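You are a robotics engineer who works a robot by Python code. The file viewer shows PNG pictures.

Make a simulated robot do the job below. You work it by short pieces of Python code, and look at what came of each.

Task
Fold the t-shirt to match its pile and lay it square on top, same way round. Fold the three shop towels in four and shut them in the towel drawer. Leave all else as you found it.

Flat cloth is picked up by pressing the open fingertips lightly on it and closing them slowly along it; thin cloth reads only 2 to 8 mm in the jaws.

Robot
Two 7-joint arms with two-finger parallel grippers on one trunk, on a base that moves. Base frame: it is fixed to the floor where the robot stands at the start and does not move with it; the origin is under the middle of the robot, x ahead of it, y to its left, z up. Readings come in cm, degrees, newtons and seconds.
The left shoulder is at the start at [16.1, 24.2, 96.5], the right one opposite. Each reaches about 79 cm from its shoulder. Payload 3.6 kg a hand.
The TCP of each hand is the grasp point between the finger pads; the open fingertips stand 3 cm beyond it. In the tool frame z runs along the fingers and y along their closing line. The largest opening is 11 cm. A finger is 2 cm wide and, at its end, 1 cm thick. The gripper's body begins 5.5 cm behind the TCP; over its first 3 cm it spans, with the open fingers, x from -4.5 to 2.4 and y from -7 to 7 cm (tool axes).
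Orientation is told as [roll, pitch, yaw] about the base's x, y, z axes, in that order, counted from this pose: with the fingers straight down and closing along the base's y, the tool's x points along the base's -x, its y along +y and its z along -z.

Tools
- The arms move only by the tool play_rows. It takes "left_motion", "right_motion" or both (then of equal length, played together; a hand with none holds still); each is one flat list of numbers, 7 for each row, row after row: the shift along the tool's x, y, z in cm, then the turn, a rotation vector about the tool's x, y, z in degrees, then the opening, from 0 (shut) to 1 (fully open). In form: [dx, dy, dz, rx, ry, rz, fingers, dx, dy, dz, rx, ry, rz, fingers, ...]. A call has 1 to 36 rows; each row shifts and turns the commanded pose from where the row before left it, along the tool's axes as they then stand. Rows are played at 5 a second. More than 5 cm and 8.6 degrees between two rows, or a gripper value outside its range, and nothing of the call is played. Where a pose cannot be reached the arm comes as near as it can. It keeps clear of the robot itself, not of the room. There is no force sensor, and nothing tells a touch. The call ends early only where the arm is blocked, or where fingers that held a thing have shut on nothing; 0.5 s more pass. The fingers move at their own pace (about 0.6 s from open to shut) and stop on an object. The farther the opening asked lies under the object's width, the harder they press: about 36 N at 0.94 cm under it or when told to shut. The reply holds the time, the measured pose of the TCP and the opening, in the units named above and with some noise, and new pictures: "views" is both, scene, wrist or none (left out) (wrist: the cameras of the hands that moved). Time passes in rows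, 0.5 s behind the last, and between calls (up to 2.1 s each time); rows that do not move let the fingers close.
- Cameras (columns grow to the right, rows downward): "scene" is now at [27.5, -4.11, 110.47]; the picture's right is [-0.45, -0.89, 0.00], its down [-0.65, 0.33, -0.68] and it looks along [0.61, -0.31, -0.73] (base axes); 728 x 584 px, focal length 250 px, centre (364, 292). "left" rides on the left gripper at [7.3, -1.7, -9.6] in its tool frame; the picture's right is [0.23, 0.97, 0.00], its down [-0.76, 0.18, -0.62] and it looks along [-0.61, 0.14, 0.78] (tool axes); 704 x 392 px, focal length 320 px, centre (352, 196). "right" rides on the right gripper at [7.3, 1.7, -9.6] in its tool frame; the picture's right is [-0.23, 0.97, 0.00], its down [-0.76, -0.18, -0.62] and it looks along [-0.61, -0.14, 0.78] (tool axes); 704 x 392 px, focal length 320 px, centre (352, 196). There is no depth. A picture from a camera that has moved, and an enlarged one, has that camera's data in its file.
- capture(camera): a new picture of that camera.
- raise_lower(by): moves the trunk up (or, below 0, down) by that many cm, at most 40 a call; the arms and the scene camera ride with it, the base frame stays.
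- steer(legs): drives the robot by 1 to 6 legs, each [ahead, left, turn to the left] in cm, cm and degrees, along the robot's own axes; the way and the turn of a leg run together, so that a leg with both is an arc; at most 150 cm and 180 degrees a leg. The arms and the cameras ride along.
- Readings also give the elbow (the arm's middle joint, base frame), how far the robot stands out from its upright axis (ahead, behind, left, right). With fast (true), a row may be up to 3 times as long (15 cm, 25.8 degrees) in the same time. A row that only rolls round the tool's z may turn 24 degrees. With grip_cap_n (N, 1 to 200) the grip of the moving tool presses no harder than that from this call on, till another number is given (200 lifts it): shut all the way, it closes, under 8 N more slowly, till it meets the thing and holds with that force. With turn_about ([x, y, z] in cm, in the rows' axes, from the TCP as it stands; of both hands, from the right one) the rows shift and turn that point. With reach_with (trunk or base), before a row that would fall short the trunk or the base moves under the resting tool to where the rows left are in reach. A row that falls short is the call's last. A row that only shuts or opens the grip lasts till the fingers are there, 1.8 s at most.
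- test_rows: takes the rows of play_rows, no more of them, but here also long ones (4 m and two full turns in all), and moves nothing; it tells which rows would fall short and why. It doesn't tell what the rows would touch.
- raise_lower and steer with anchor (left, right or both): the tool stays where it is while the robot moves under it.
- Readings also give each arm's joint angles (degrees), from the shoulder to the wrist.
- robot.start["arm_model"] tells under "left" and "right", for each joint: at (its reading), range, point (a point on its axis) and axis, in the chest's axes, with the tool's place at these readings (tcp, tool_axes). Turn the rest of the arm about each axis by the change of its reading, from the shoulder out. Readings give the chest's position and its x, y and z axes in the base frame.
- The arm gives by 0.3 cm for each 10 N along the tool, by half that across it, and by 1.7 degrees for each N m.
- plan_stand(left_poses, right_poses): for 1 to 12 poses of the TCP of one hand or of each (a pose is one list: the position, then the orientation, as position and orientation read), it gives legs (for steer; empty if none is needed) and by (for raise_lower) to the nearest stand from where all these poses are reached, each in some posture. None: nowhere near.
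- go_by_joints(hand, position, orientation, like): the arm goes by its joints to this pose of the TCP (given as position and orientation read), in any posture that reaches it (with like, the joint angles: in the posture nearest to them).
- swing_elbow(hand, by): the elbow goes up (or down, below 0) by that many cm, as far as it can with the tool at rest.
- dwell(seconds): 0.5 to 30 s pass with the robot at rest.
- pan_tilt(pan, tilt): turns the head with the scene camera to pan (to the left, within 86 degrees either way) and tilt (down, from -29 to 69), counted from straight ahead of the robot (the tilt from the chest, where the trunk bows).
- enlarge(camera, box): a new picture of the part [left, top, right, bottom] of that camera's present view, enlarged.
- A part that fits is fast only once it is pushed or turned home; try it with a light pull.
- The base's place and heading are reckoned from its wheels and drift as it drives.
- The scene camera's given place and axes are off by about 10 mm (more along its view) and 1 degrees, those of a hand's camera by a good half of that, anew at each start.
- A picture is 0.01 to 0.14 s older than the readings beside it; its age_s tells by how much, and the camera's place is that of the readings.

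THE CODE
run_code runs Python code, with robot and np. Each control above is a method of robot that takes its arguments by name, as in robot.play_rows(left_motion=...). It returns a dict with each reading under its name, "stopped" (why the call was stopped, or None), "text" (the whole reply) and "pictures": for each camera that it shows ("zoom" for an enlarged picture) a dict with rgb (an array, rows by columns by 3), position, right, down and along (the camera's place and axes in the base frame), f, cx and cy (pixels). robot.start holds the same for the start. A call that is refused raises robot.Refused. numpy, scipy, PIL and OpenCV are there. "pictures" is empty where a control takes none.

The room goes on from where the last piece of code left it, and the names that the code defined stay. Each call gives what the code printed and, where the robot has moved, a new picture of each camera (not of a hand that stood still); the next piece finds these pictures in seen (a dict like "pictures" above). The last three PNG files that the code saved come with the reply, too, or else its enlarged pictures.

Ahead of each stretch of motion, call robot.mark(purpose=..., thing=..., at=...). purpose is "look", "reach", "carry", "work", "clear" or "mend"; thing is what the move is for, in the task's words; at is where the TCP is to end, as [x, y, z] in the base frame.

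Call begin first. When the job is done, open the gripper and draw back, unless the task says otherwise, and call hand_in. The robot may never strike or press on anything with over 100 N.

Request:
begin()

```text
The code runs in /workdir/runs/start0.
t: 0.0
left_position: [47.28, 2.24, 92.09]
left_orientation: [0.3, 0.1, -0.3]
left_gripper_width: 10.99
left_joint angles: [146.1, 17.2, -98.1, 106.0, 152.2, -101.7, 116.1]
left_elbow: [42.2, 30.61, 112.7]
right_position: [42.34, -37.87, 95.14]
right_orientation: [0.2, 0.6, 0.1]
right_gripper_width: 10.99
right_joint angles: [33.4, 139.7, -4.2, 121.3, 163.7, -88.1, 43.1]
right_elbow: [14.91, -44.51, 120.29]
trunk travel left (down, up): [-8.6, 67.7]
robot x, y, heading: [-0.06, 0.13, -0.0]
stands out: [53.0, 27.0, 36.0, 52.0]
chest position: [14.37, 0.0, 97.22]
chest axes: [[0.9173, 0.0001, -0.3982], [0.0, 1.0, 0.0001], [0.3982, -0.0001, 0.9173]]
head pan, tilt: [-27.0, 46.9]
at 0 s; pictures: scene, right, left
```

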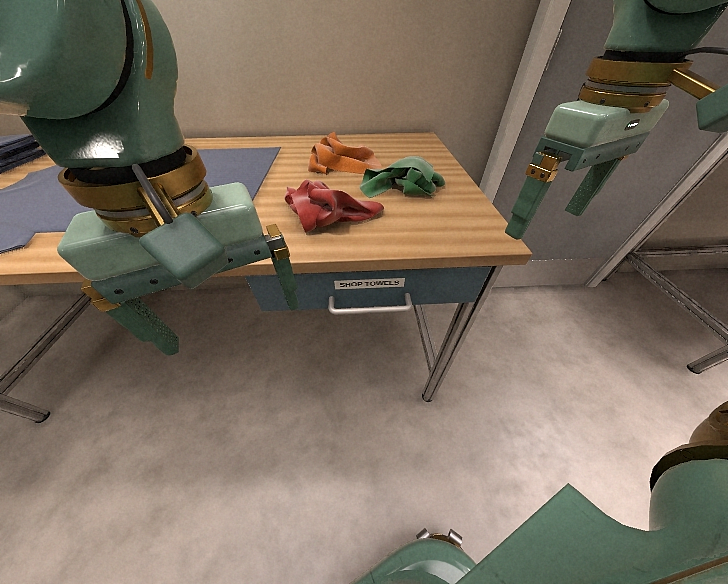

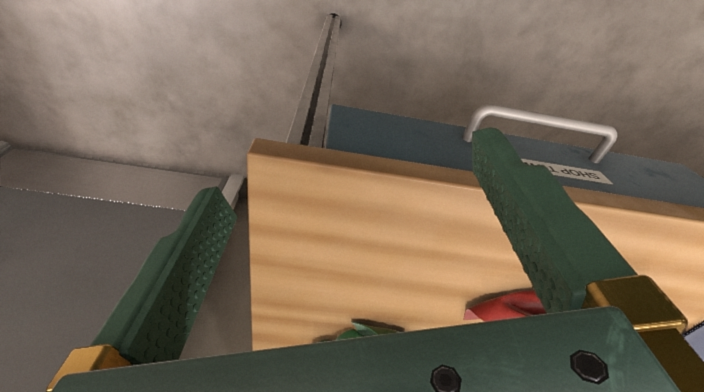

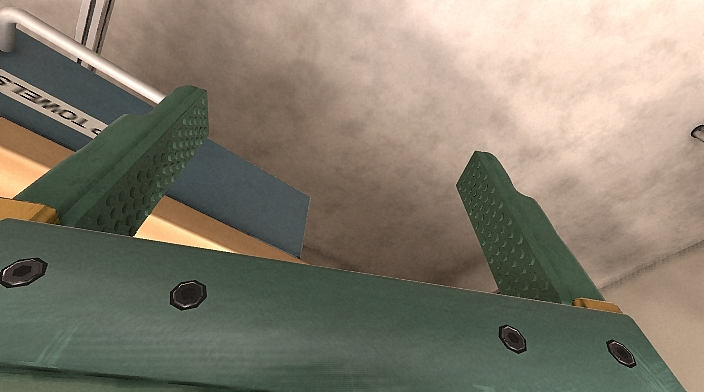

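```python
import json
for k,v in robot.start.items():
    if k!='pictures': print(k, v)
for k,p in robot.start['pictures'].items():
    print(k,{a:(b if a!='rgb' else b.shape) for a,b in p.items()})
import os; print(os.getcwd(), os.listdir('.'))
```

```text
stopped None
text t: 0.0
left_position: [47.28, 2.24, 92.09]
left_orientation: [0.3, 0.1, -0.3]
left_gripper_width: 10.99
left_joint angles: [146.1, 17.2, -98.1, 106.0, 152.2, -101.7, 116.1]
left_elbow: [42.2, 30.61, 112.7]
right_position: [42.34, -37.87, 95.14]
right_orientation: [0.2, 0.6, 0.1]
right_gripper_width: 10.99
right_joint angles: [33.4, 139.7, -4.2, 121.3, 163.7, -88.1, 43.1]
right_elbow: [14.91, -44.51, 120.29]
trunk travel left (down, up): [-8.6, 67.7]
robot x, y, heading: [-0.06, 0.13, -0.0]
stands out: [53.0, 27.0, 36.0, 52.0]
chest position: [14.37, 0.0, 97.22]
chest axes: [[0.9173, 0.0001, -0.3982], [0.0, 1.0, 0.0001], [0.3982, -0.0001, 0.9173]]
head pan, tilt: [-27.0, 46.9]
t 0.0
left_position [47.28, 2.24, 92.09]
left_orientation [0.3, 0.1, -0.3]
left_gripper_width 10.99
left_joint angles [146.1, 17.2, -98.1, 106.0, 152.2, -101.7, 116.1]
left_elbow [42.2, 30.61, 112.7]
right_position [42.34, -37.87, 95.14]
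right_orientation [0.2, 0.6, 0.1]
right_gripper_width 10.99
right_joint angles [33.4, 139.7, -4.2, 121.3, 163.7, -88.1, 43.1]
right_elbow [14.91, -44.51, 120.29]
trunk travel left (down, up) [-8.6, 67.7]
robot x, y, heading [-0.06, 0.13, -0.0]
stands out [53.0, 27.0, 36.0, 52.0]
chest position [14.37, 0.0, 97.22]
chest axes [[0.9173, 0.0001, -0.3982], [0.0, 1.0, 0.0001], [0.3982, -0.0001, 0.9173]]
head pan, tilt [-27.0, 46.9]
arm_model {'left': {'at': [146.07, 17.16, -98.09, 105.96, 152.2, -101.65, 116.11], 'range': [[-66.0, 170.0], [-23.0, 147.0], [-147.0, 147.0], [2.0, 144.0], [-164.0, 164.0], [-164.0, 164.0], [-172.0, 172.0]], 'point': [[1.92, 17.38, 0.0], [1.93, 24.18, 0.0], [6.91, 26.95, 7.43], [19.36, 30.64, 25.23], [22.21, 21.57, 27.03], [24.61, 2.17, 25.85], [26.79, 2.2, 20.8]], 'axis': [[-0.0001, -1.0, 0.0001], [-0.8301, 0.0001, 0.5575], [-0.5327, -0.2952, -0.7931], [0.7987, 0.1344, -0.5865], [-0.1224, 0.9906, 0.0603], [-0.911, 0.383, 0.1531], [-0.397, -0.0052, 0.9178]], 'slides': [False, False, False, False, False, False, False], 'tcp': [32.15, 2.27, 8.41], 'tool_axes': [[-0.9178, 0.0059, -0.3969], [0.0033, 1.0, 0.0071], [0.397, 0.0052, -0.9178]]}, 'right': {'at': [33.37, 139.66, -4.18, 121.27, 163.65, -88.12, 43.09], 'range': [[-66.0, 170.0], [-23.0, 147.0], [-147.0, 147.0], [2.0, 144.0], [-164.0, 164.0], [-164.0, 164.0], [-172.0, 172.0]], 'point': [[1.92, -17.35, 0.01], [1.92, -24.16, 0.01], [-2.01, -30.21, 5.97], [-8.67, -44.51, 21.35], [0.35, -43.55, 24.68], [18.99, -37.9, 26.75], [21.14, -37.88, 21.68]], 'axis': [[-0.0001, -1.0, 0.0001], [-0.8348, 0.0, -0.5506], [-0.4197, -0.6472, 0.6364], [-0.2946, 0.7603, 0.5789], [0.9517, 0.2885, 0.1054], [0.742, -0.6293, -0.2312], [0.3898, 0.0031, -0.9209]], 'slides': [False, False, False, False, False, False, False],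 'tcp': [26.4, -37.84, 9.25], 'tool_axes': [[-0.9209, -0.0025, -0.3898], [-0.0035, 1.0, 0.0019], [0.3898, 0.0031, -0.9209]]}}
scene {'position': array([ 27.5 ,  -4.11, 110.47]), 'right': array([-4.547e-01, -8.906e-01,  2.000e-04]), 'down': array([-0.6512,  0.3323, -0.6823]), 'along': array([ 0.6076, -0.3104, -0.7311]), 'f': 250.5, 'cx': 364.0, 'cy': 292.0, 'age_s': 0.046, 'rgb': (584, 728, 3)}
right {'position': array([ 35.19, -36.2 , 104.79]), 'right': array([2.264e-01, 9.740e-01, 5.000e-04]), 'down': array([ 0.7676, -0.1787,  0.6155]), 'along': array([ 0.5997, -0.1389, -0.7881]), 'f': 320.0, 'cx': 352.0, 'cy': 196.0, 'age_s': 0.047, 'rgb': (392, 704, 3)}
left {'position': array([ 40.01,   0.55, 101.64]), 'right': array([-0.2199,  0.9756,  0.0049]), 'down': array([0.7639, 0.1691, 0.6227]), 'along': array([ 0.6067,  0.1407, -0.7824]), 'f': 320.0, 'cx': 352.0, 'cy': 196.0, 'age_s': 0.03, 'rgb': (392, 704, 3)}
/workdir/runs/start0 ['now.json', '.link', '.new', '.mark', '.shown', 'printed.txt', 'pics']
at 0 s; pictures: none, as the robot has not moved
```

```python
import numpy as np, cv2
from PIL import Image
from scipy.spatial.transform import Rotation as Rot
np.set_printoptions(precision=2, suppress=True, linewidth=150)
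def ray(p,u,v):
    d=np.array(p['along'])+np.array(p['right'])*(u-p['cx'])/p['f']+np.array(p['down'])*(v-p['cy'])/p['f']
    return d/np.linalg.norm(d)
def hit(p,u,v,z):
    d=ray(p,u,v); o=np.array(p['position']); return o+d*(z-o[2])/d[2]
def proj(p,X):
    d=np.array(X,float)-np.array(p['position'])
    z=d@np.array(p['along'])
    return np.stack([p['cx']+p['f']*(d@np.array(p['right']))/z, p['cy']+p['f']*(d@np.array(p['down']))/z],-1)
def tri(obs):
    A=np.zeros((3,3));b=np.zeros(3)
    for p,u,v in obs:
        d=ray(p,u,v);M=np.eye(3)-np.outer(d,d);A+=M;b+=M@np.array(p['position'])
    X=np.linalg.solve(A,b)
    return X,[np.linalg.norm(proj(p,X)-[u,v]) for p,u,v in obs]
def save(p,name,scale=1):
    im=Image.fromarray(np.asarray(p['rgb']).astype(np.uint8))
    if scale!=1: im=im.resize((int(im.width*scale),int(im.height*scale)),Image.BICUBIC)
    im.save(name)
S0=robot.start['pictures']
z0=robot.enlarge(camera='scene',box=[240,110,540,350])['pictures']['zoom']
save(z0,'z0.png')
robot.mark(purpose='look',thing='t-shirt and its pile',at=[47.3,2.2,92.1])
r=robot.pan_tilt(pan=15,tilt=35)
S1=r['pictures']['scene']
print(r['text'])
```

```text
t: 1.5
left_position: [47.3, 2.25, 92.07]
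left_orientation: [0.3, 0.2, -0.3]
left_gripper_width: 10.99
left_joint angles: [146.0, 17.2, -98.1, 105.9, 152.2, -101.7, 116.1]
left_elbow: [42.21, 30.61, 112.63]
right_position: [42.32, -37.84, 95.18]
right_orientation: [0.2, 0.6, 0.1]
right_gripper_width: 10.99
right_joint angles: [33.4, 139.7, -4.1, 121.3, 163.8, -88.2, 43.1]
right_elbow: [14.91, -44.51, 120.29]
trunk travel left (down, up): [-8.6, 67.7]
robot x, y, heading: [-0.06, 0.13, -0.0]
stands out: [53.0, 27.0, 36.0, 52.0]
chest position: [14.37, 0.0, 97.22]
chest axes: [[0.9173, 0.0001, -0.3982], [0.0, 1.0, 0.0001], [0.3982, -0.0001, 0.9173]]
head pan, tilt: [15.0, 35.0]
at 1 s; pictures: scene, z0.png
```

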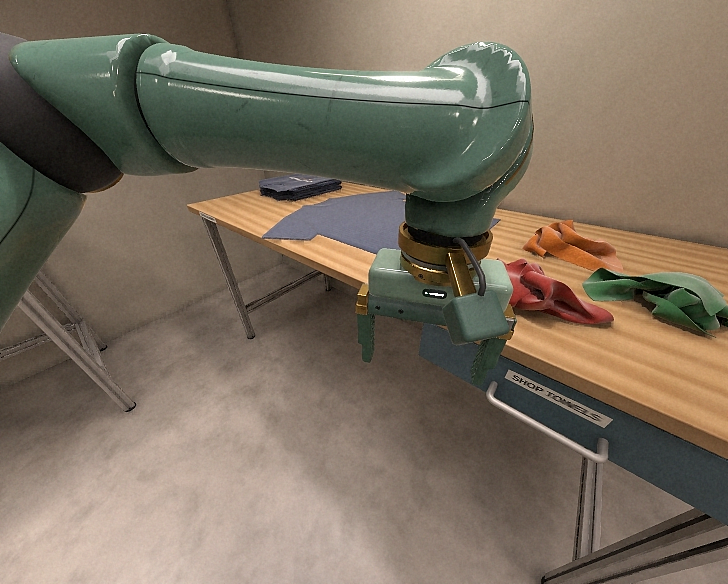

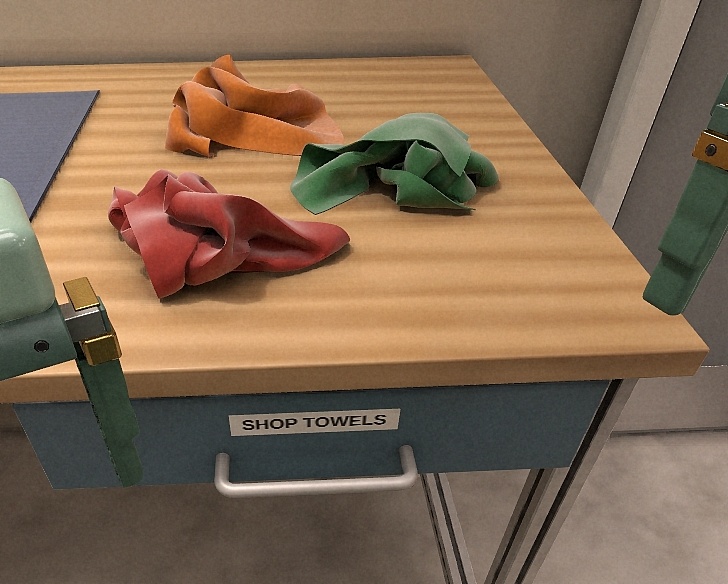

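```python
sc=S0['scene'];rc=S0['right'];lc=S0['left']
print(tri([(z0,709,349),(rc,247,153)]))
print(tri([(z0,706,375),(rc,255,139)]))
print('handle base', tri([(z0,406,450),(rc,468,138)]), tri([(z0,222,457),(rc,595,160)]))
print('label',tri([(z0,229,415),(rc,612,184)]))
print('drawer corner',tri([(z0,572,467),(rc,332,104)]),tri([(z0,53,489),(lc,310,196)]))
print('foot',tri([(sc,428,400),(rc,334,16)]))
z1=robot.enlarge(camera='scene',box=[170,130,430,290])['pictures']['zoom']; save(z1,'z1.png')
print({a:(b if a!='rgb' else b.shape) for a,b in z1.items()})
```

```text
(array([ 45.88, -47.43,  82.26]), [np.float64(2.9666443442168657), np.float64(2.6728762094843104)])
(array([ 45.17, -46.95,  80.77]), [np.float64(7.311540225192804), np.float64(6.5406621861403975)])
handle base (array([ 54.18, -27.52,  72.94]), [np.float64(2.3369988257539713), np.float64(1.7450402322576077)]) (array([ 60.18, -13.44,  73.24]), [np.float64(2.2602396964034157), np.float64(1.6028944788170725)])
label (array([ 60.  , -14.41,  77.83]), [np.float64(2.762074353818722), np.float64(2.056318345640701)])
drawer corner (array([ 48.25, -41.65,  69.49]), [np.float64(3.1749044825000214), np.float64(2.442236727025247)]) (array([69.66,  0.74, 65.59]), [np.float64(5.487364644929971), np.float64(3.464245894434222)])
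foot (array([ 48.8 , -44.27,   6.2 ]), [np.float64(0.3451670181349607), np.float64(0.5538564153358276)])
{'position': array([ 29.18,   2.58, 112.47]), 'right': array([ 0.26, -0.97, -0.  ]), 'down': array([-0.55, -0.15, -0.82]), 'along': array([ 0.79,  0.21, -0.57]), 'f': 701.4, 'cx': 543.2, 'cy': 521.6, 'age_s': 0.029, 'rgb': (584, 728, 3)}
at 1 s; pictures: z1.png
```

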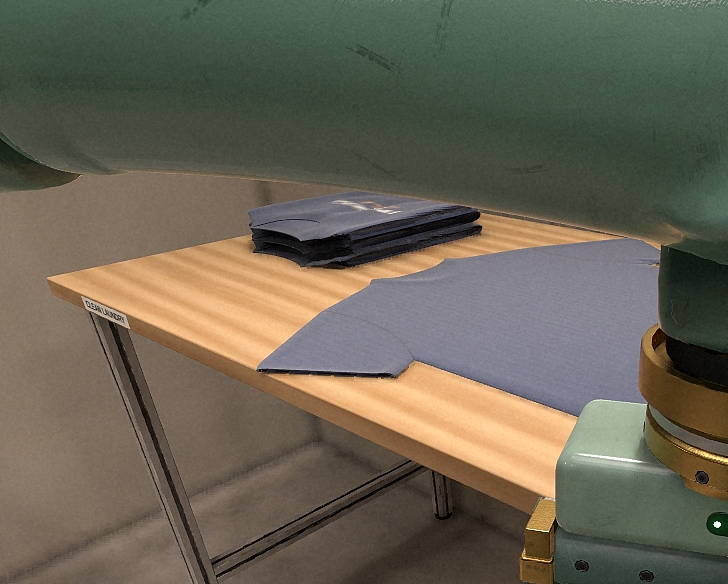

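```python
for H in (80,82):
    print(H)
    for n,(p,u,v) in dict(FR=(sc,532,254),FL=(z1,47,277),Fmid=(sc,0,276),BR=(sc,433,132),Bmid=(sc,190,137),hemfar=(sc,281,148),sleeveN1=(z1,257,370),sleeveN2=(z1,397,376),armpit=(z1,414,361),neck1=(z1,372,279),neck2=(z1,446,259),sleeveF=(z1,630,238),pile1=(z1,252,252),pile2=(z1,305,268),pile3=(z1,482,235),red=(sc,330,210),green=(sc,405,185),orange=(sc,340,160)).items():
        print(n,hit(p,u,v,H))
```

```text
80
FR [ 46.99 -50.64  80.  ]
FL [119.39 109.31  80.  ]
Fmid [85.53 38.53 80.  ]
BR [120.21 -83.37  80.  ]
Bmid [158.27   6.01  80.  ]
hemfar [129.32 -22.66  80.  ]
sleeveN1 [95.03 54.82 80.  ]
sleeveN2 [97.65 38.31 80.  ]
armpit [102.28  38.23  80.  ]
neck1 [131.86  58.37  80.  ]
neck2 [146.05  51.37  80.  ]
sleeveF [169.11  23.02  80.  ]
pile1 [141.48  86.58  80.  ]
pile2 [134.74  72.01  80.  ]
pile3 [164.1   51.05  80.  ]
red [ 80.45 -22.01  80.  ]
green [ 83.73 -45.56  80.  ]
orange [109.03 -36.92  80.  ]
82
FR [ 45.71 -47.58  82.  ]
FL [113.83 102.73  82.  ]
Fmid [81.72 35.73 82.  ]
BR [114.12 -78.16  82.  ]
Bmid [149.68   5.34  82.  ]
hemfar [122.63 -21.44  82.  ]
sleeveN1 [90.97 51.6  82.  ]
sleeveN2 [93.43 36.11 82.  ]
armpit [97.78 36.03 82.  ]
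neck1 [125.53  54.93  82.  ]
neck2 [138.85  48.37  82.  ]
sleeveF [160.49  21.76  82.  ]
pile1 [134.57  81.41  82.  ]
pile2 [128.23  67.73  82.  ]
pile3 [155.79  48.06  82.  ]
red [ 76.98 -20.83  82.  ]
green [ 80.04 -42.84  82.  ]
orange [103.68 -34.77  82.  ]
at 1 s; pictures: none, as the robot has not moved
```

```python
TH=np.radians(-24.4); O=np.array([45.7,-47.6]); H=82.0
def axes():
    return np.array([np.cos(TH),np.sin(TH)]),np.array([-np.sin(TH),np.cos(TH)])
def W(u,v,z=None):
    U,V=axes(); p=O+U*u+V*v
    return np.array([p[0],p[1],H if z is None else z])
def T(X):
    U,V=axes(); X=np.array(X,float); d=X[...,:2]-O
    return np.stack([d@U,d@V,X[...,2]],-1) if X.shape[-1]==3 else np.stack([d@U,d@V],-1)
print('robot in table frame',T([0,0]))
def ps(L=None,R=None):
    kw={}
    if L: kw['left_poses']=L
    if R: kw['right_poses']=R
    try:
        r=robot.plan_stand(**kw); print(r['text'])
        return r
    except robot.Refused as e: print('ref',e)
for u in (30,45,52,58,65):
    for pitch in (0,-30):
        print(u,pitch)
        ps([list(W(u,120,85))+[0,pitch,-24.4]],[list(W(u,58,85))+[0,pitch,-24.4]])
```

```text
robot in table frame [-61.28  24.47]
30 0
legs: [[52.5, 37.5, 0.0], [0.0, 0.0, -30.0]]
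by: 0.0
30 -30
legs: [[52.5, 37.5, 0.0]]
by: 0.0
45 0
legs: [[75.0, 37.5, 0.0], [0.0, 0.0, -30.0]]
by: 20.0
45 -30
legs: [[67.5, 22.5, 0.0], [0.0, 0.0, -15.0]]
by: 20.0
52 0
legs: [[75.0, 37.5, 0.0], [0.0, 0.0, -30.0]]
by: 20.0
52 -30
legs: [[75.0, 37.5, 0.0], [0.0, 0.0, -30.0]]
by: 20.0
58 0
legs: None
by: None
58 -30
legs: [[75.0, 37.5, 0.0], [0.0, 0.0, -15.0]]
by: 20.0
65 0
legs: None
by: None
65 -30
legs: None
by: None
at 1 s; pictures: scene
```

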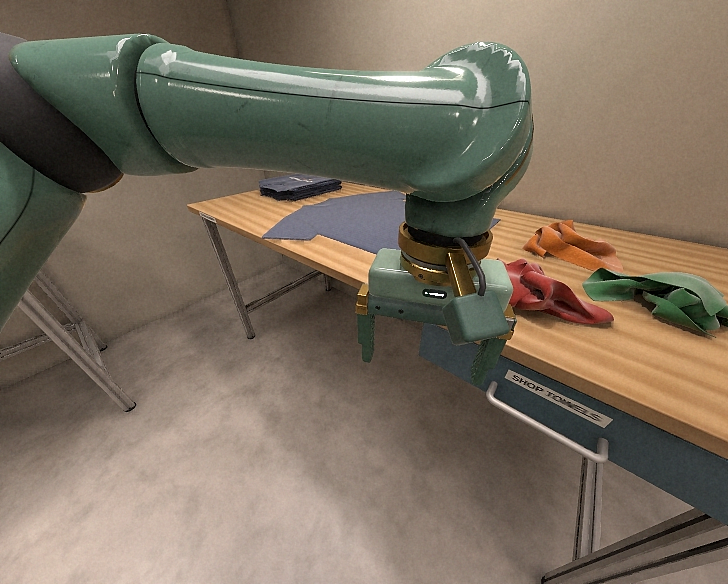

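```python
R0=np.diag([-1.,1.,-1.])
def Rrpy(o): return Rot.from_euler('xyz',o,degrees=True).as_matrix()@R0
def rpyR(R): return Rot.from_matrix(R@R0.T).as_euler('xyz',degrees=True)
ST={}
def upd(r):
    for k,v in r.items():
        if k not in('pictures',): ST[k]=v
    return r
upd(robot.start)
def meas(h): return np.array(ST[h+'_position'],float),Rrpy(ST[h+'_orientation'])
def brief():
    print('t',ST['t'],'stopped',ST.get('stopped'))
    for h in('left','right'):
        print(h,'T',T(ST[h+'_position']),'o',ST[h+'_orientation'],'w',ST[h+'_gripper_width'],'q',ST[h+'_joint angles'],'elb',T(ST[h+'_elbow']))
    b=ST['robot x, y, heading']; print('base',b,T(b[:2]),'chest',T(ST['chest position']),'bow',np.degrees(np.arcsin(-ST['chest axes'][0][2])).round(1),'travel',ST['trunk travel left (down, up)'],'out',ST['stands out'])
print('stand legs',hit(S1,130,408,0),T(hit(S1,130,408,0)),T(hit(S1,103,348,0)),'table foot',T(hit(S1,251,338,0)),T(hit(S1,328,291,0)),T(hit(sc,428,401,0)), 'right stand',T(hit(sc,693,371,0)))
robot.mark(purpose='reach',thing='t-shirt',at=[47,2,122])
r=upd(robot.raise_lower(by=30)); brief()
```

```text
stand legs [ 63.63 126.02   0.  ] [-55.39 165.52   0.  ] [-54.86 223.69   0.  ] table foot [  5.3  163.37   0.  ] [ 71.23 163.54   0.  ] [3.29 2.83 0.  ] right stand [  11.07 -123.57    0.  ]
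t 5.7 stopped None
left T [-19.12  46.03 122.03] o [0.4, 0.3, -0.4] w 10.99 q [124.2, 10.2, -106.4, 79.8, 153.4, -104.3, 96.6] elb [-42.83  62.47 141.69]
right T [ -7.03   7.49 125.07] o [0.2, 0.5, 0.1] w 10.99 q [-11.8, 140.5, 11.9, 99.0, 163.9, -89.4, 41.6] elb [-29.97  -9.2  149.7 ]
base [-0.06, 0.13, -0.0] [-61.39  24.56] chest [-58.51  25.72 127.2 ] bow 4.7 travel [-38.6, 37.7] out [53.0, 27.0, 34.0, 51.0]
at 6 s; pictures: scene, right, left
```

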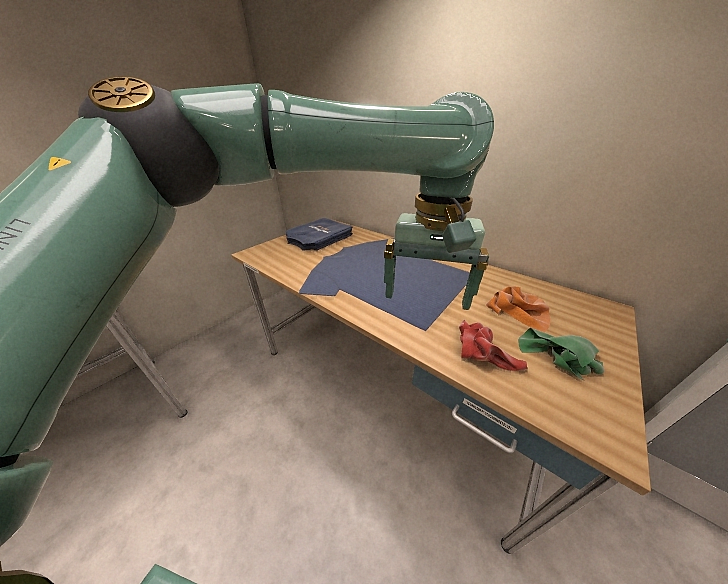

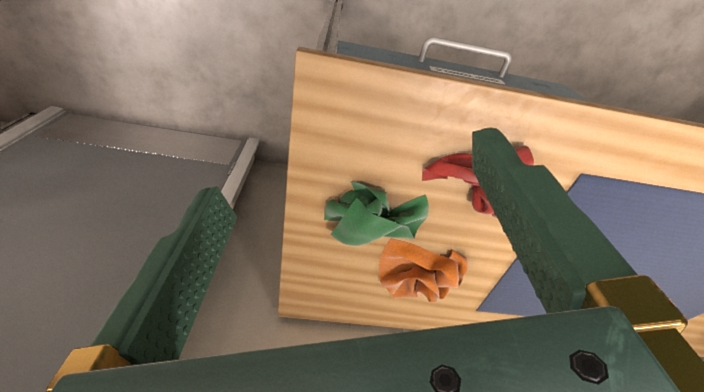

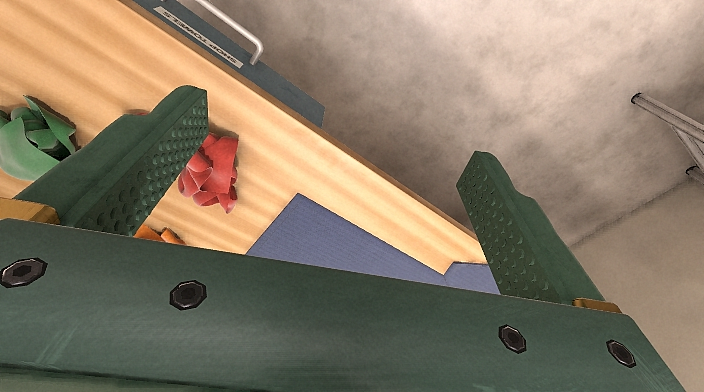

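```python
S2=dict(seen)
s2=S2['scene'];r2=S2['right'];l2=S2['left']
print(tri([(s2,651,490),(r2,296,51),(rc,247,153),(z0,709,349)]))
print(tri([(r2,296,51),(rc,247,153)]))
print(tri([(s2,651,490),(z0,709,349)]))
print('hemnear',tri([(s2,426,330),(r2,581,174),(l2,298,193)]))
print('hemfar',tri([(sc,281,148),(r2,476,310)]))
print('BR',tri([(sc,433,132),(r2,278,317),(s2,635,307)]))
print('FL',tri([(z1,47,277),(s2,232,254)]))
z2=robot.enlarge(camera='scene',box=[265,195,385,291])['pictures']['zoom']; save(z2,'z2.png')
```

```text
(array([ 45.93, -47.27,  82.76]), [np.float64(5.321233205607958), np.float64(2.6020433367683777), np.float64(1.0450359953583264), np.float64(7.325220546870178)])
(array([ 45.6 , -47.13,  83.1 ]), [np.float64(1.035296892706559), np.float64(1.997218014301762)])
(array([ 46.84, -48.65,  81.59]), [np.float64(4.539119557637641), np.float64(9.009399118082017)])
hemnear (array([78.33, -1.34, 84.71]), [np.float64(2.6228026990022517), np.float64(2.2240859220022613), np.float64(3.912348818847344)])
hemfar (array([121.87, -20.82,  82.85]), [np.float64(2.6476843948680333), np.float64(2.9573472169861494)])
BR (array([113.47, -77.21,  83.07]), [np.float64(2.4815207488855484), np.float64(2.466015638167736), np.float64(3.6584125838556947)])
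FL (array([116.94, 106.05,  81.05]), [np.float64(1.7667428321013672), np.float64(0.49389679218146165)])
at 6 s; pictures: z2.png
```

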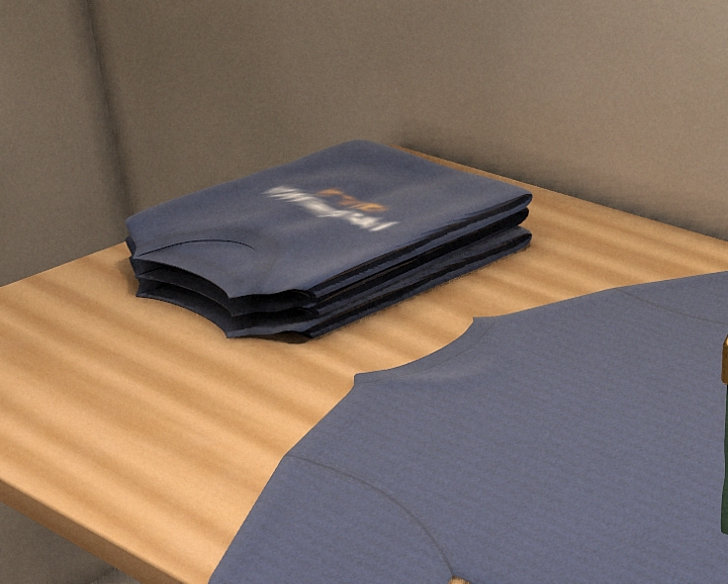

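```python
from scipy.spatial.transform import Slerp
H=83.0
CMD={}
def sync(h=None):
    for k in (('left','right') if h is None else (h,)):
        p,R=meas(k); g=CMD[k][2] if k in CMD else 1.0
        CMD[k]=(p,R,g)
sync()
def rows_from(start,poses):
    p,R,g=start; out=[]
    for p2,R2,g2 in poses:
        d=R.T@(p2-p); rv=Rot.from_matrix(R.T@R2).as_rotvec(degrees=True)
        out+= [float(x) for x in d]+[float(x) for x in rv]+[float(np.clip(g2,0,1))]
        p,R=p2,R2
    return out
def ang(R1,R2): return np.degrees(np.linalg.norm(Rot.from_matrix(R1.T@R2).as_rotvec()))
def lerp(a,b,t):
    rv=Rot.from_matrix(a[1].T@b[1]).as_rotvec()
    return (a[0]+(b[0]-a[0])*t, a[1]@Rot.from_rotvec(rv*t).as_matrix(), a[2]+(b[2]-a[2])*t)
def path(wps,step=4.0,rstep=7.5):
    """wps: dict hand -> list of (p,R,g); same length; step may be list per leg. Returns dict hand -> poses"""
    hs=list(wps); n=len(wps[hs[0]]); out={h:[] for h in hs}; cur={h:CMD[h] for h in hs}
    steps=step if isinstance(step,(list,tuple)) else [step]*n
    for i in range(n):
        k=1
        for h in hs:
            a,b=cur[h],wps[h][i]
            k=max(k,int(np.ceil(np.linalg.norm(b[0]-a[0])/steps[i]-1e-6)),int(np.ceil(ang(a[1],b[1])/rstep-1e-6)))
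        for h in hs:
            out[h]+=[lerp(cur[h],wps[h][i],(j+1)/k) for j in range(k)]; cur[h]=wps[h][i]
    return out
def test(P):
    n=len(next(iter(P.values()))); idx=list(range(n))
    if n>36: idx=sorted(set(np.linspace(0,n-1,36).round().astype(int)))
    kw={h+'_motion':rows_from(CMD[h],[P[h][i] for i in idx]) for h in P}
    r=robot.test_rows(**kw); print('TEST n=%d:'%n,r['text']); return r
def play(P,views='none',**kw):
    n=len(next(iter(P.values()))); i=0
    nch=int(np.ceil(n/36)); size=int(np.ceil(n/nch))
    while i<n:
        j=min(n,i+size)
        a={h+'_motion':rows_from(CMD[h],P[h][i:j]) for h in P}
        r=upd(robot.play_rows(views=(views if j==n else 'none'),**a,**kw))
        if r['stopped']:
            print('STOPPED',r['stopped'],'|',r['text'][:600])
            for h in P: CMD[h]=(*meas(h),P[h][j-1][2])
            return r
        for h in P: CMD[h]=P[h][j-1]
        i=j
    for h in P:
        p,R=meas(h); e=np.linalg.norm(p-CMD[h][0]); ea=ang(R,CMD[h][1])
        if e>0.4 or ea>2: print('ERR',h,(p-CMD[h][0]).round(2),round(ea,1))
    return r
def RT(yaw=0,pitch=0,roll=0):
    """orientation in table frame: tool turned by yaw about vertical, then leaned: roll about u, pitch about v"""
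    Rz=Rot.from_euler('z',TH).as_matrix()
    return Rz@Rot.from_euler('xy',[roll,pitch],degrees=True).as_matrix()@Rot.from_euler('z',yaw,degrees=True).as_matrix()@R0
def drive_to(u,v,hd=0,**kw):
    x,y,h=ST['robot x, y, heading']; tgt=W(u,v)[:2]; th=np.radians(((np.degrees(TH)+hd-h)+180)%360-180); hr=np.radians(h)
    d=np.array([[np.cos(hr),np.sin(hr)],[-np.sin(hr),np.cos(hr)]])@(tgt-[x,y])
    if abs(th)>1e-3:
        M=np.array([[np.sin(th),-(1-np.cos(th))],[1-np.cos(th),np.sin(th)]])/th; d=np.linalg.solve(M,d)
    r=upd(robot.steer(legs=[[float(d[0]),float(d[1]),float(np.degrees(th))]],**kw)); sync(); return r
P=path({'left':[(np.array([42.,36,124]),Rrpy([0,0,0]),1.0)]},step=4.5)
test(P)
robot.mark(purpose='reach',thing='t-shirt',at=[42,36,124])
play(P)
robot.mark(purpose='reach',thing='t-shirt',at=list(W(12,135,124)))
drive_to(-30,100)
r=upd(robot.pan_tilt(pan=0,tilt=42))
brief()
```

```text
TEST n=8: every row is in reach
t 15.3 stopped None
left T [ 12.19 135.8  124.1 ] o [-0.2, -0.4, -24.5] w 10.99 q [136.4, 64.1, -113.3, 103.2, 153.8, -124.5, 81.0] elb [-11.88 150.85 136.9 ]
right T [ 12.32  61.85 125.14] o [0.2, 0.5, -24.5] w 10.99 q [-11.7, 140.5, 11.9, 99.0, 163.9, -89.5, 41.6] elb [-15.42  56.24 149.7 ]
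base [59.67, 55.73, -24.8] [-29.96  99.87] chest [-26.85  99.88 127.2 ] bow 4.7 travel [-38.6, 37.8] out [48.0, 32.0, 58.0, 51.0]
at 15 s; pictures: scene, right, left
```

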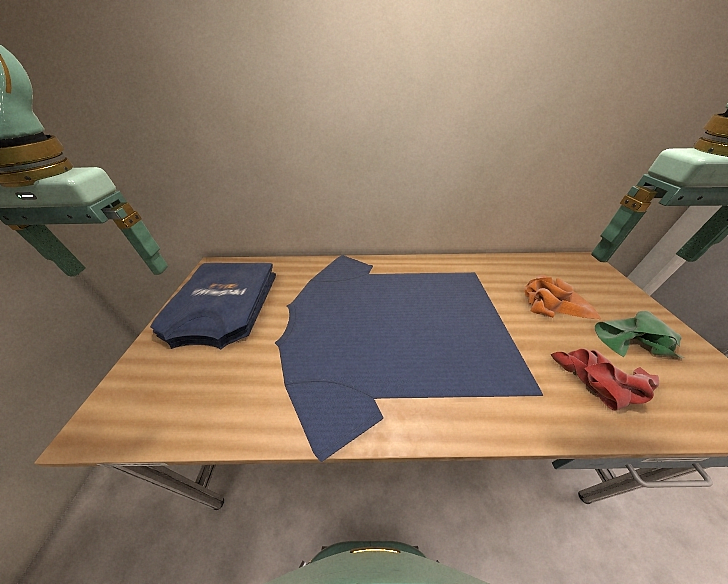

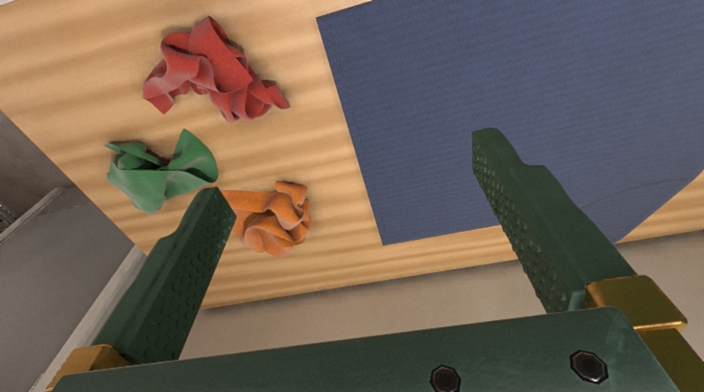

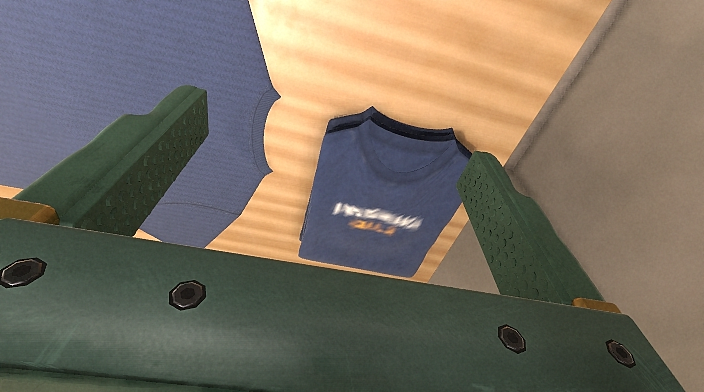

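```python
S3=dict(seen); s3=S3['scene'];r3=S3['right'];l3=S3['left']
def zoom(cam,box,name=None):
    z=robot.enlarge(camera=cam,box=[int(b) for b in box])['pictures']['zoom']
    if name: save(z,name)
    return z
z3p=zoom('scene',[140,240,300,368],'z3p.png')
z3s=zoom('scene',[265,240,555,472],'z3s.png')
z3l=zoom('left',[220,80,560,290],'z3l.png')
```

```text
at 15 s; pictures: z3p.png, z3s.png, z3l.png
```

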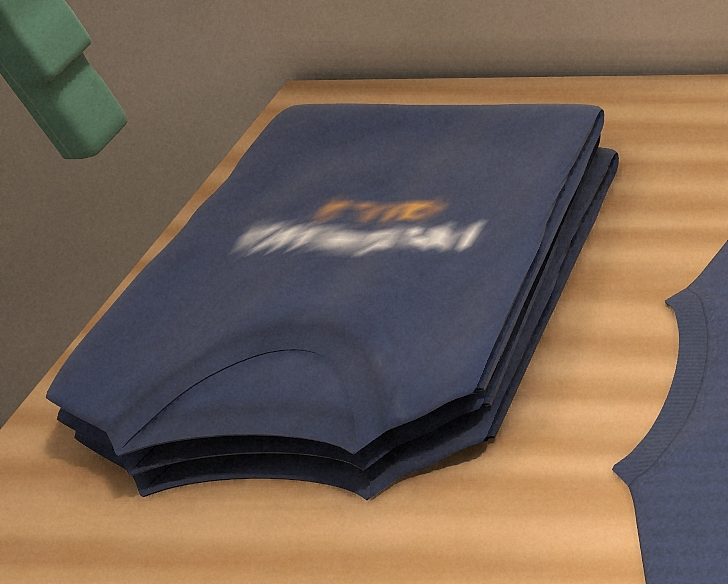

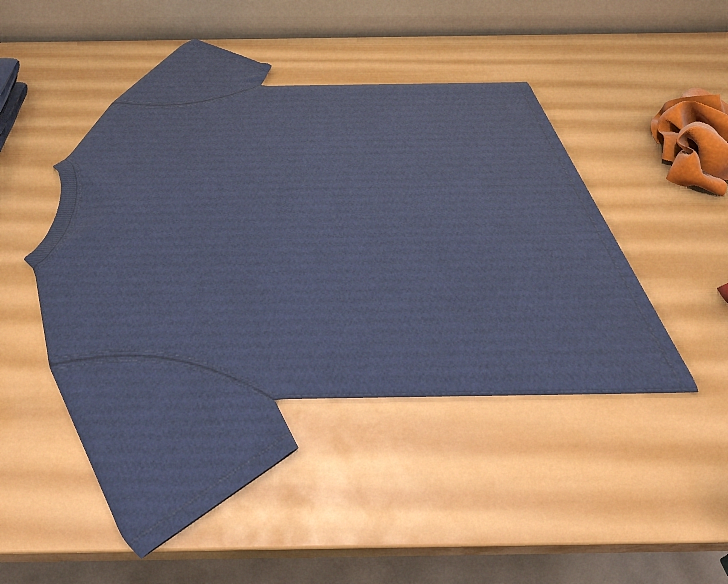

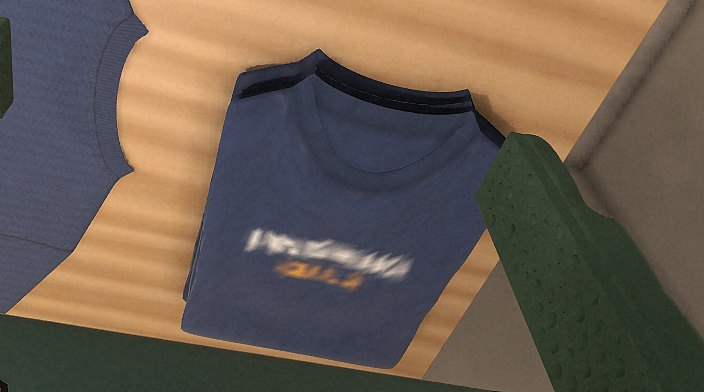

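```python
z3a=zoom('scene',[0,150,190,302],'z3a.png')
z3b=zoom('scene',[538,130,728,282],'z3b.png')
z3r=zoom('right',[280,0,704,250],'z3r.png')
ST3=dict(ST)
for n,(u,v) in dict(sN1=(141,557),sN2=(298,448),aN=(276,399),hN=(698,391),hF=(528,82),aF=(262,85),sF2=(271,65),sF1=(195,39),shF=(113,102),nF=(53,166),nN=(24,259),shN=(51,364)).items():
    print(n,T(hit(z3s,u,v,83)))
for n,(u,v) in dict(FL=(35,463),BL=(203,257),F2=(728,453),B2=(590,252)).items(): print(n,T(hit(s3,u,v,83)))
print('neckN',T(tri([(z3s,24,259),(z3l,149,32)])[0]),'neckF',T(tri([(z3s,53,166),(z3l,134,170)])[0]))
print('hemN',T(tri([(z3s,698,391),(r3,316,18)])[0]),'hemF',T(tri([(z3s,528,82),(r3,383,245)])[0]))
for n,a,b in (('pile top FR',(603,108),(181,329)),('top FL',(288,107),(398,367)),('top neckR',(356,454),(315,72)),('top neckL',(117,455),(474,110)),('top NR',(487,391),(232,100)),('bot neckR',(369,500),(319,49))):
    X,e=tri([(z3p,*a),(z3l,*b)]); print(n,T(X),np.round(e,1))
```

```text
sN1 [ -0.88 108.43  83.  ]
sN2 [ 7.48 95.26 83.  ]
aN [11.98 97.09 83.  ]
hN [12.59 56.26 83.  ]
hF [61.38 56.4  83.  ]
aF [60.8  97.44 83.  ]
sF2 [65.98 95.9  83.  ]
sF1 [ 73.41 108.46  83.  ]
shF [ 56.8  119.65  83.  ]
nF [ 43.46 125.54  83.  ]
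nN [ 28.42 125.47  83.  ]
shN [ 15.62 119.44  83.  ]
FL [ -0.88 166.06  83.  ]
BL [ 72.34 166.81  83.  ]
F2 [ 0.28 24.54 83.  ]
B2 [75.44  2.38 83.  ]
neckN [ 28.88 126.52  81.06] neckF [ 44.43 126.43  81.07]
hemN [11.95 56.93 84.03] hemF [58.07 58.19 85.41]
pile top FR [ 62.84 134.59  85.89] [4.6 3.3]
top FL [ 67.73 164.76  82.64] [3.9 2.6]
top neckR [ 27.93 141.73  84.02] [16.1 10.3]
top neckL [ 28.39 157.34  83.54] [16.8  9.9]
top NR [ 32.34 134.91  84.5 ] [17.9 12. ]
bot neckR [ 27.29 142.13  80.11] [14.9  9.4]
at 15 s; pictures: z3a.png, z3b.png, z3r.png
```

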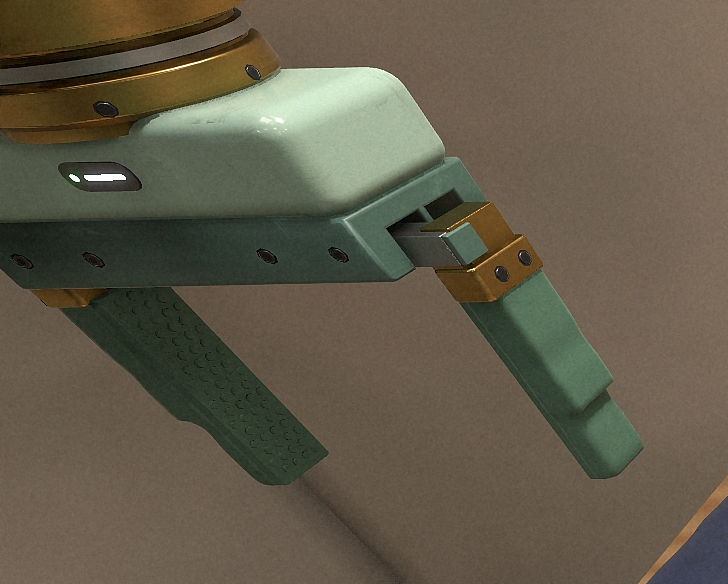

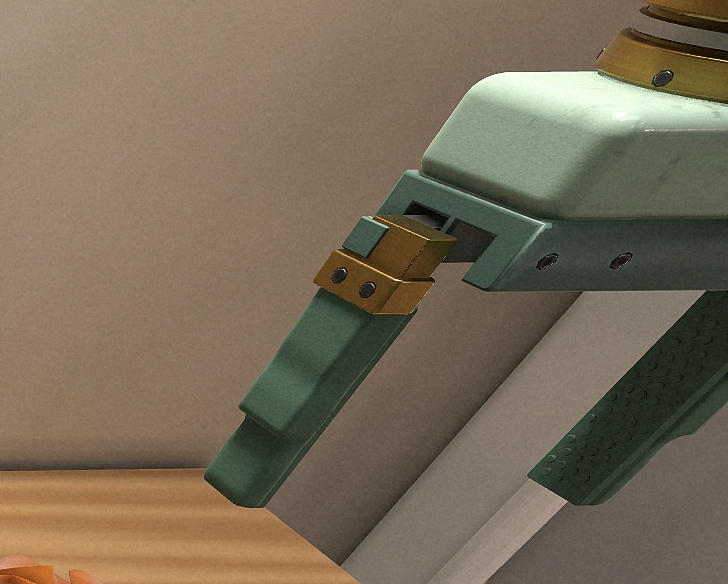

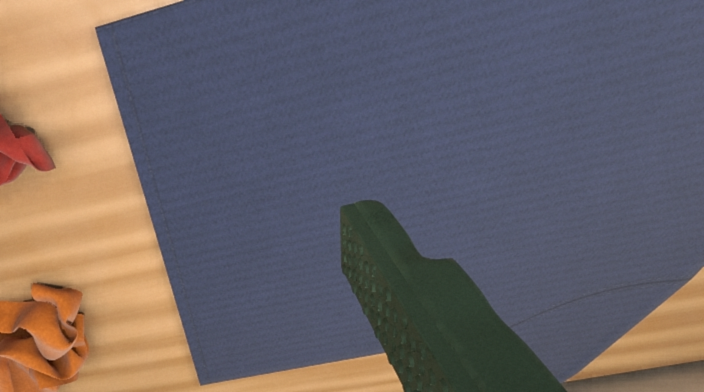

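```python
from scipy.optimize import least_squares
def toolpt(st,h,x): return np.array(st[h+'_position'])+Rrpy(st[h+'_orientation'])@np.array(x,float)
for h,p in (('left',l3),('right',r3)):
    print(h,[proj(p,toolpt(ST3,h,[x,y,3])).round(1) for y in(-5.5,5.5) for x in (1,-1)])
print([proj(z3a,toolpt(ST3,'left',[x,5.5,3])).round(1) for x in (1,-1)],[proj(z3b,toolpt(ST3,'right',[x,-5.5,3])).round(1) for x in (1,-1)])
def crops(items,name,r=14,s=6):
    tiles=[]
    for p,u,v in items:
        im=cv2.getRectSubPix(np.ascontiguousarray(p['rgb']),(2*r+1,2*r+1),(float(u),float(v)))
        im=cv2.resize(im,None,fx=s,fy=s,interpolation=cv2.INTER_CUBIC); c=int((r+.5)*s)
        cv2.circle(im,(c,c),2,(255,255,0),-1); tiles.append(im)
    n=6
    while len(tiles)%n: tiles.append(np.zeros_like(tiles[0]))
    Image.fromarray(np.vstack([np.hstack(tiles[i:i+n]) for i in range(0,len(tiles),n)])).save(name)
OBS={ # name: list of (cam, stand, pic, u, v)
'FR':[('scene',0,z0,709,349),('right',0,rc,247,153),('scene',0,s2,651,490),('right',0,r2,296,51)],
'BR':[('scene',0,z0,471,55),('right',0,r2,278,317),('scene',0,s2,635,307),('right',1,r3,200,310)],
'FL':[('scene',0,z1,47,277),('scene',0,s2,232,254),('scene',1,s3,35,463)],
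'hN':[('scene',0,s2,426,330),('right',0,r2,581,174),('left',0,l2,298,193),('scene',1,z3s,698,391),('right',1,z3r,95,28)],
'hF':[('scene',0,z0,100,90),('right',0,r2,476,310),('scene',1,z3s,528,82),('right',1,z3r,199,385)],
'nN':[('scene',0,z2,355,374),('scene',1,z3p,612,467),('left',1,z3l,149,32)],
'nF':[('scene',0,z2,472,317),('scene',1,z3p,665,301),('left',1,z3l,134,170)],
'aN':[('scene',0,z1,414,361),('left',0,l2,446,275),('scene',1,z3s,276,399)],
'sN2':[('scene',0,z1,397,376),('left',0,l2,454,262),('scene',1,z3s,298,448)],
'sN1':[('scene',0,z1,257,370),('scene',0,s2,299,293),('scene',1,z3s,141,557)],
'sF2':[('scene',1,z3s,271,65),('left',1,l3,138,230)],
'BL':[('scene',1,z3p,287,81),('scene',0,z2,400,146)],
}
crops([o[2:] for k in OBS for o in OBS[k]],'c.png')
```

```text
left [array([226.2, 105.4]), array([226.8, 147.1]), array([473.8, 157.4]), array([455.4, 191.2])]
right [array([230.3, 156.9]), array([248.8, 190.5]), array([477.1, 104. ]), array([476.7, 145.8])]
[array([220.9, 489.1]), array([269.6, 454.9])] [array([571.8, 534.4]), array([518.9, 501.8])]
at 15 s; pictures: c.png
```

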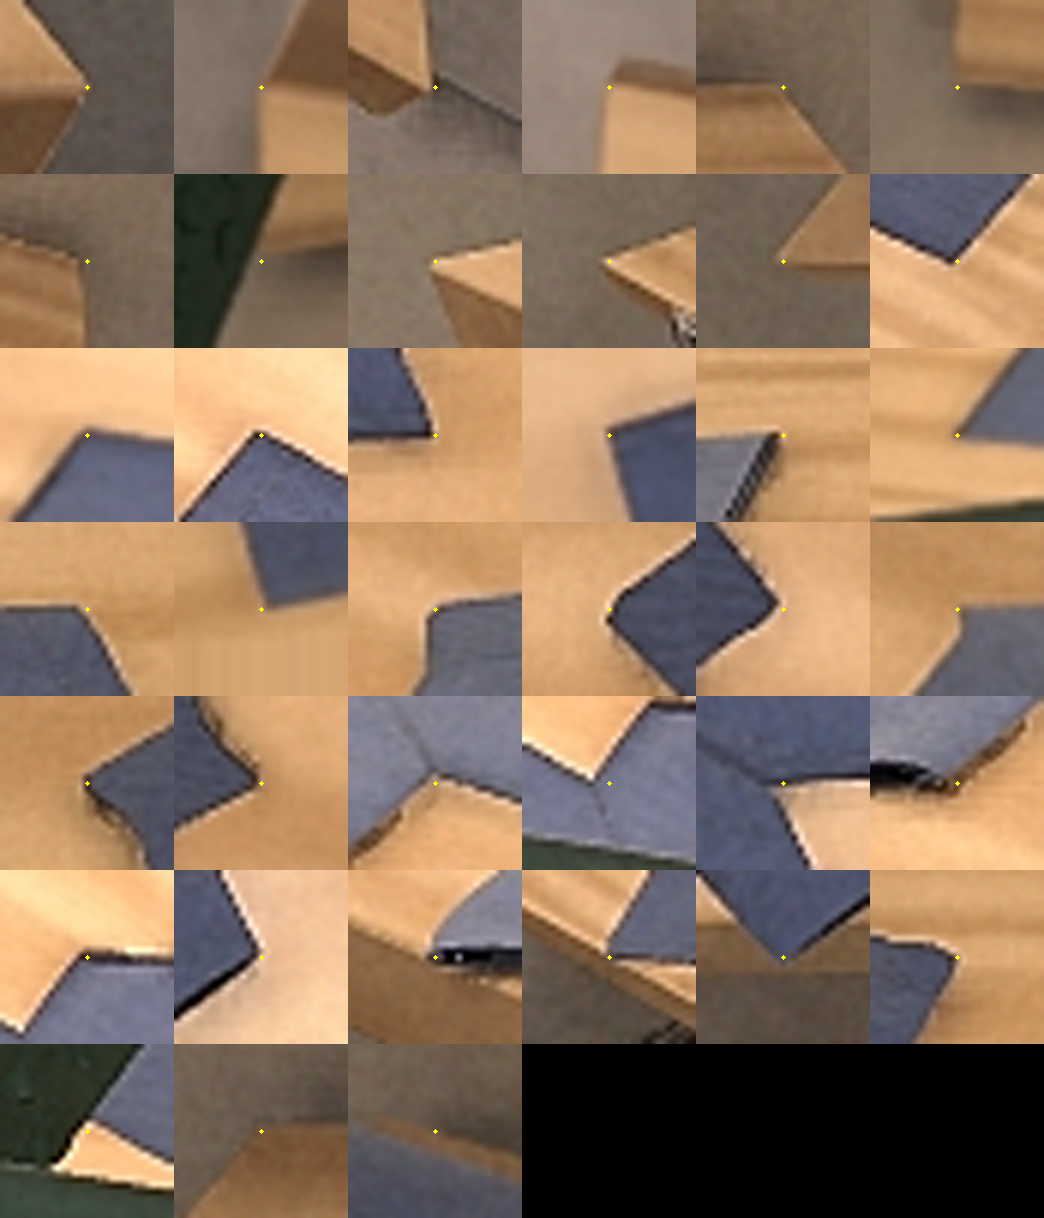

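```python
OBS['BR']=OBS['BR'][:3]; del OBS['sF2'],OBS['BL']
FIX=[('left',l3,toolpt(ST3,'left',x),uv) for x,uv in (([1,-5.5,3],(207,90)),([-1,-5.5,3],(208,135)),([1,5.5,3],(475,150)),([-1,5.5,3],(456,185)))]
FIX+=[('right',r3,toolpt(ST3,'right',x),uv) for x,uv in (([1,-5.5,3],(218,187)),([-1,-5.5,3],(236,213)),([1,5.5,3],(473,131)),([-1,5.5,3],(473,170)))]
FIXS=[('scene',z3a,toolpt(ST3,'left',[1,5.5,3]),(289,485)),('scene',z3a,toolpt(ST3,'left',[-1,5.5,3]),(328,454)),('scene',z3b,toolpt(ST3,'right',[1,-5.5,3]),(570,505)),('scene',z3b,toolpt(ST3,'right',[-1,-5.5,3]),(527,477))]
CAMS=['scene','left','right']
def corr(p,off):
    Rm=np.stack([p['right'],p['down'],p['along']],1)
    R2=Rm@Rot.from_rotvec(off[3:6],degrees=True).as_matrix()
    q=dict(p); q['position']=np.array(p['position'])+Rm@off[:3]; q['right'],q['down'],q['along']=R2[:,0],R2[:,1],R2[:,2]
    return q
names=list(OBS)
def unpack(x):
    off={c:x[6*i:6*i+6] for i,c in enumerate(CAMS)}; Hh=x[18]; dr=x[19:22]; pts=x[22:].reshape(-1,2)
    return off,Hh,dr,pts
def drift(X,dr):  # stand-1 coordinates -> stand-0 coordinates
    c=np.array([60,56,0.]); return Rot.from_euler('z',dr[2],degrees=True).apply(X-c)+c+[dr[0],dr[1],0]
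def res(x,show=False):
    off,Hh,dr,pts=unpack(x); out=[]
    for n,pt in zip(names,pts):
        X=np.array([pt[0],pt[1],Hh+(0 if n in('FR','BR','FL') else 0.3)])
        for cam,s,p,u,v in OBS[n]:
            q=corr(p,off[cam]); Xs=drift(X,dr) if s==0 else X
            e=(proj(q,Xs)-[u,v])*(250/p['f'] if p['f']>330 else 1)
            if show: print(n,cam,s,e.round(1))
            out+=list(e/(0.8 if cam=='scene' else 1.5))
    for cam,p,X,uv in FIX:
        e=proj(corr(p,off[cam]),X)-uv
        if show: print('fix',cam,e.round(1))
        out+=list(e/3.)
    for cam,p,X,uv in FIXS:
        e=(proj(corr(p,off[cam]),X)-uv)*250/p['f']
        if show: print('fixs',cam,e.round(1))
        out+=list(e/4.)
    for c in CAMS:
        s=1 if c=='scene' else .6
        out+=list(off[c][:3]/s)+list(off[c][3:]/s)
    out+=list(dr/[1.5,1.5,1])
    return np.array(out)
x0=np.concatenate([np.zeros(18),[83],np.zeros(3)]+[hit(*OBS[n][0][2:],83)[:2] for n in names])
sol=least_squares(res,x0); res(sol.x,True)
OFF,Hh,dr,pts=unpack(sol.x); print(OFF,Hh,dr); 
cov=np.linalg.inv(sol.jac.T@sol.jac); print('sd',np.sqrt(np.diag(cov))[:22])
for n,pt in zip(names,pts): print(n,T(pt))
```

```text
FR scene 0 [ 0.3 -0.5]
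FR right 0 [-0.1  0.5]
FR scene 0 [-0.4  0.6]
FR right 0 [0.5 0.2]
BR scene 0 [ 0.2 -0.4]
BR right 0 [-0.5 -0.6]
BR scene 0 [-0.3 -0. ]
FL scene 0 [0.1 0.1]
FL scene 0 [-0.3  0.2]
FL scene 1 [ 0.  -0.1]
hN scene 0 [-0.3  0.6]
hN right 0 [-0.4  0.4]
hN left 0 [0.3 0.6]
hN scene 1 [ 0.1 -0.3]
hN right 1 [-0.  -0.5]
hF scene 0 [-0.   0.3]
hF right 0 [-0.3  1.3]
hF scene 1 [0.  0.1]
hF right 1 [ 0.1 -0.4]
nN scene 0 [ 0.1 -0.2]
nN scene 1 [0.2 0.5]
nN left 1 [0.4 0.6]
nF scene 0 [ 0.3 -0.3]
nF scene 1 [0.2 0.5]
nF left 1 [0.7 0.4]
aN scene 0 [ 0.1 -0.6]
aN left 0 [-1.  -0.7]
aN scene 1 [-0.2  0.3]
sN2 scene 0 [-0.6  0. ]
sN2 left 0 [-0.3 -0.5]
sN2 scene 1 [ 0.2 -0.4]
sN1 scene 0 [-0.3  0.1]
sN1 scene 0 [0.4 0.1]
sN1 scene 1 [-0.  -0.1]
fix left [-0.3 -0.4]
fix left [1. 1.]
fix left [ 0.3 -1.2]
fix left [-0.7  0.5]
fix right [-0.2 -2.9]
fix right [2.6 3.2]
fix right [-0.9 -2.3]
fix right [-0.2 -0.4]
fixs scene [0.4 0.1]
fixs scene [ 1.7 -0.5]
fixs scene [ 1.7 -0.5]
fixs scene [-0.7 -1.2]
{'scene': array([-0.81,  0.62, -0.97, -0.09, -0.4 ,  0.65]), 'left': array([ 0.37,  0.25,  1.04, -0.08, -0.11, -0.32]), 'right': array([ 0.48, -1.32,  0.51, -0.57, -0.44,  0.81])} 81.58265438644473 [ 0.79 -0.03 -0.36]
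sd [0.26 0.23 0.18 0.15 0.2  0.15 0.11 0.1  0.14 0.27 0.26 0.33 0.1  0.09 0.14 0.24 0.24 0.27 0.29 0.3  0.31 0.19]
FR [-0.73  0.5 ]
BR [74.38  0.91]
FL [ -1.31 170.44]
hN [11.66 57.22]
hF [60.76 57.39]
nN [ 28.42 127.62]
nF [ 43.56 127.54]
aN [11.24 98.62]
sN2 [ 6.79 96.67]
sN1 [ -1.72 110.22]
at 15 s; pictures: none, as the robot has not moved
```

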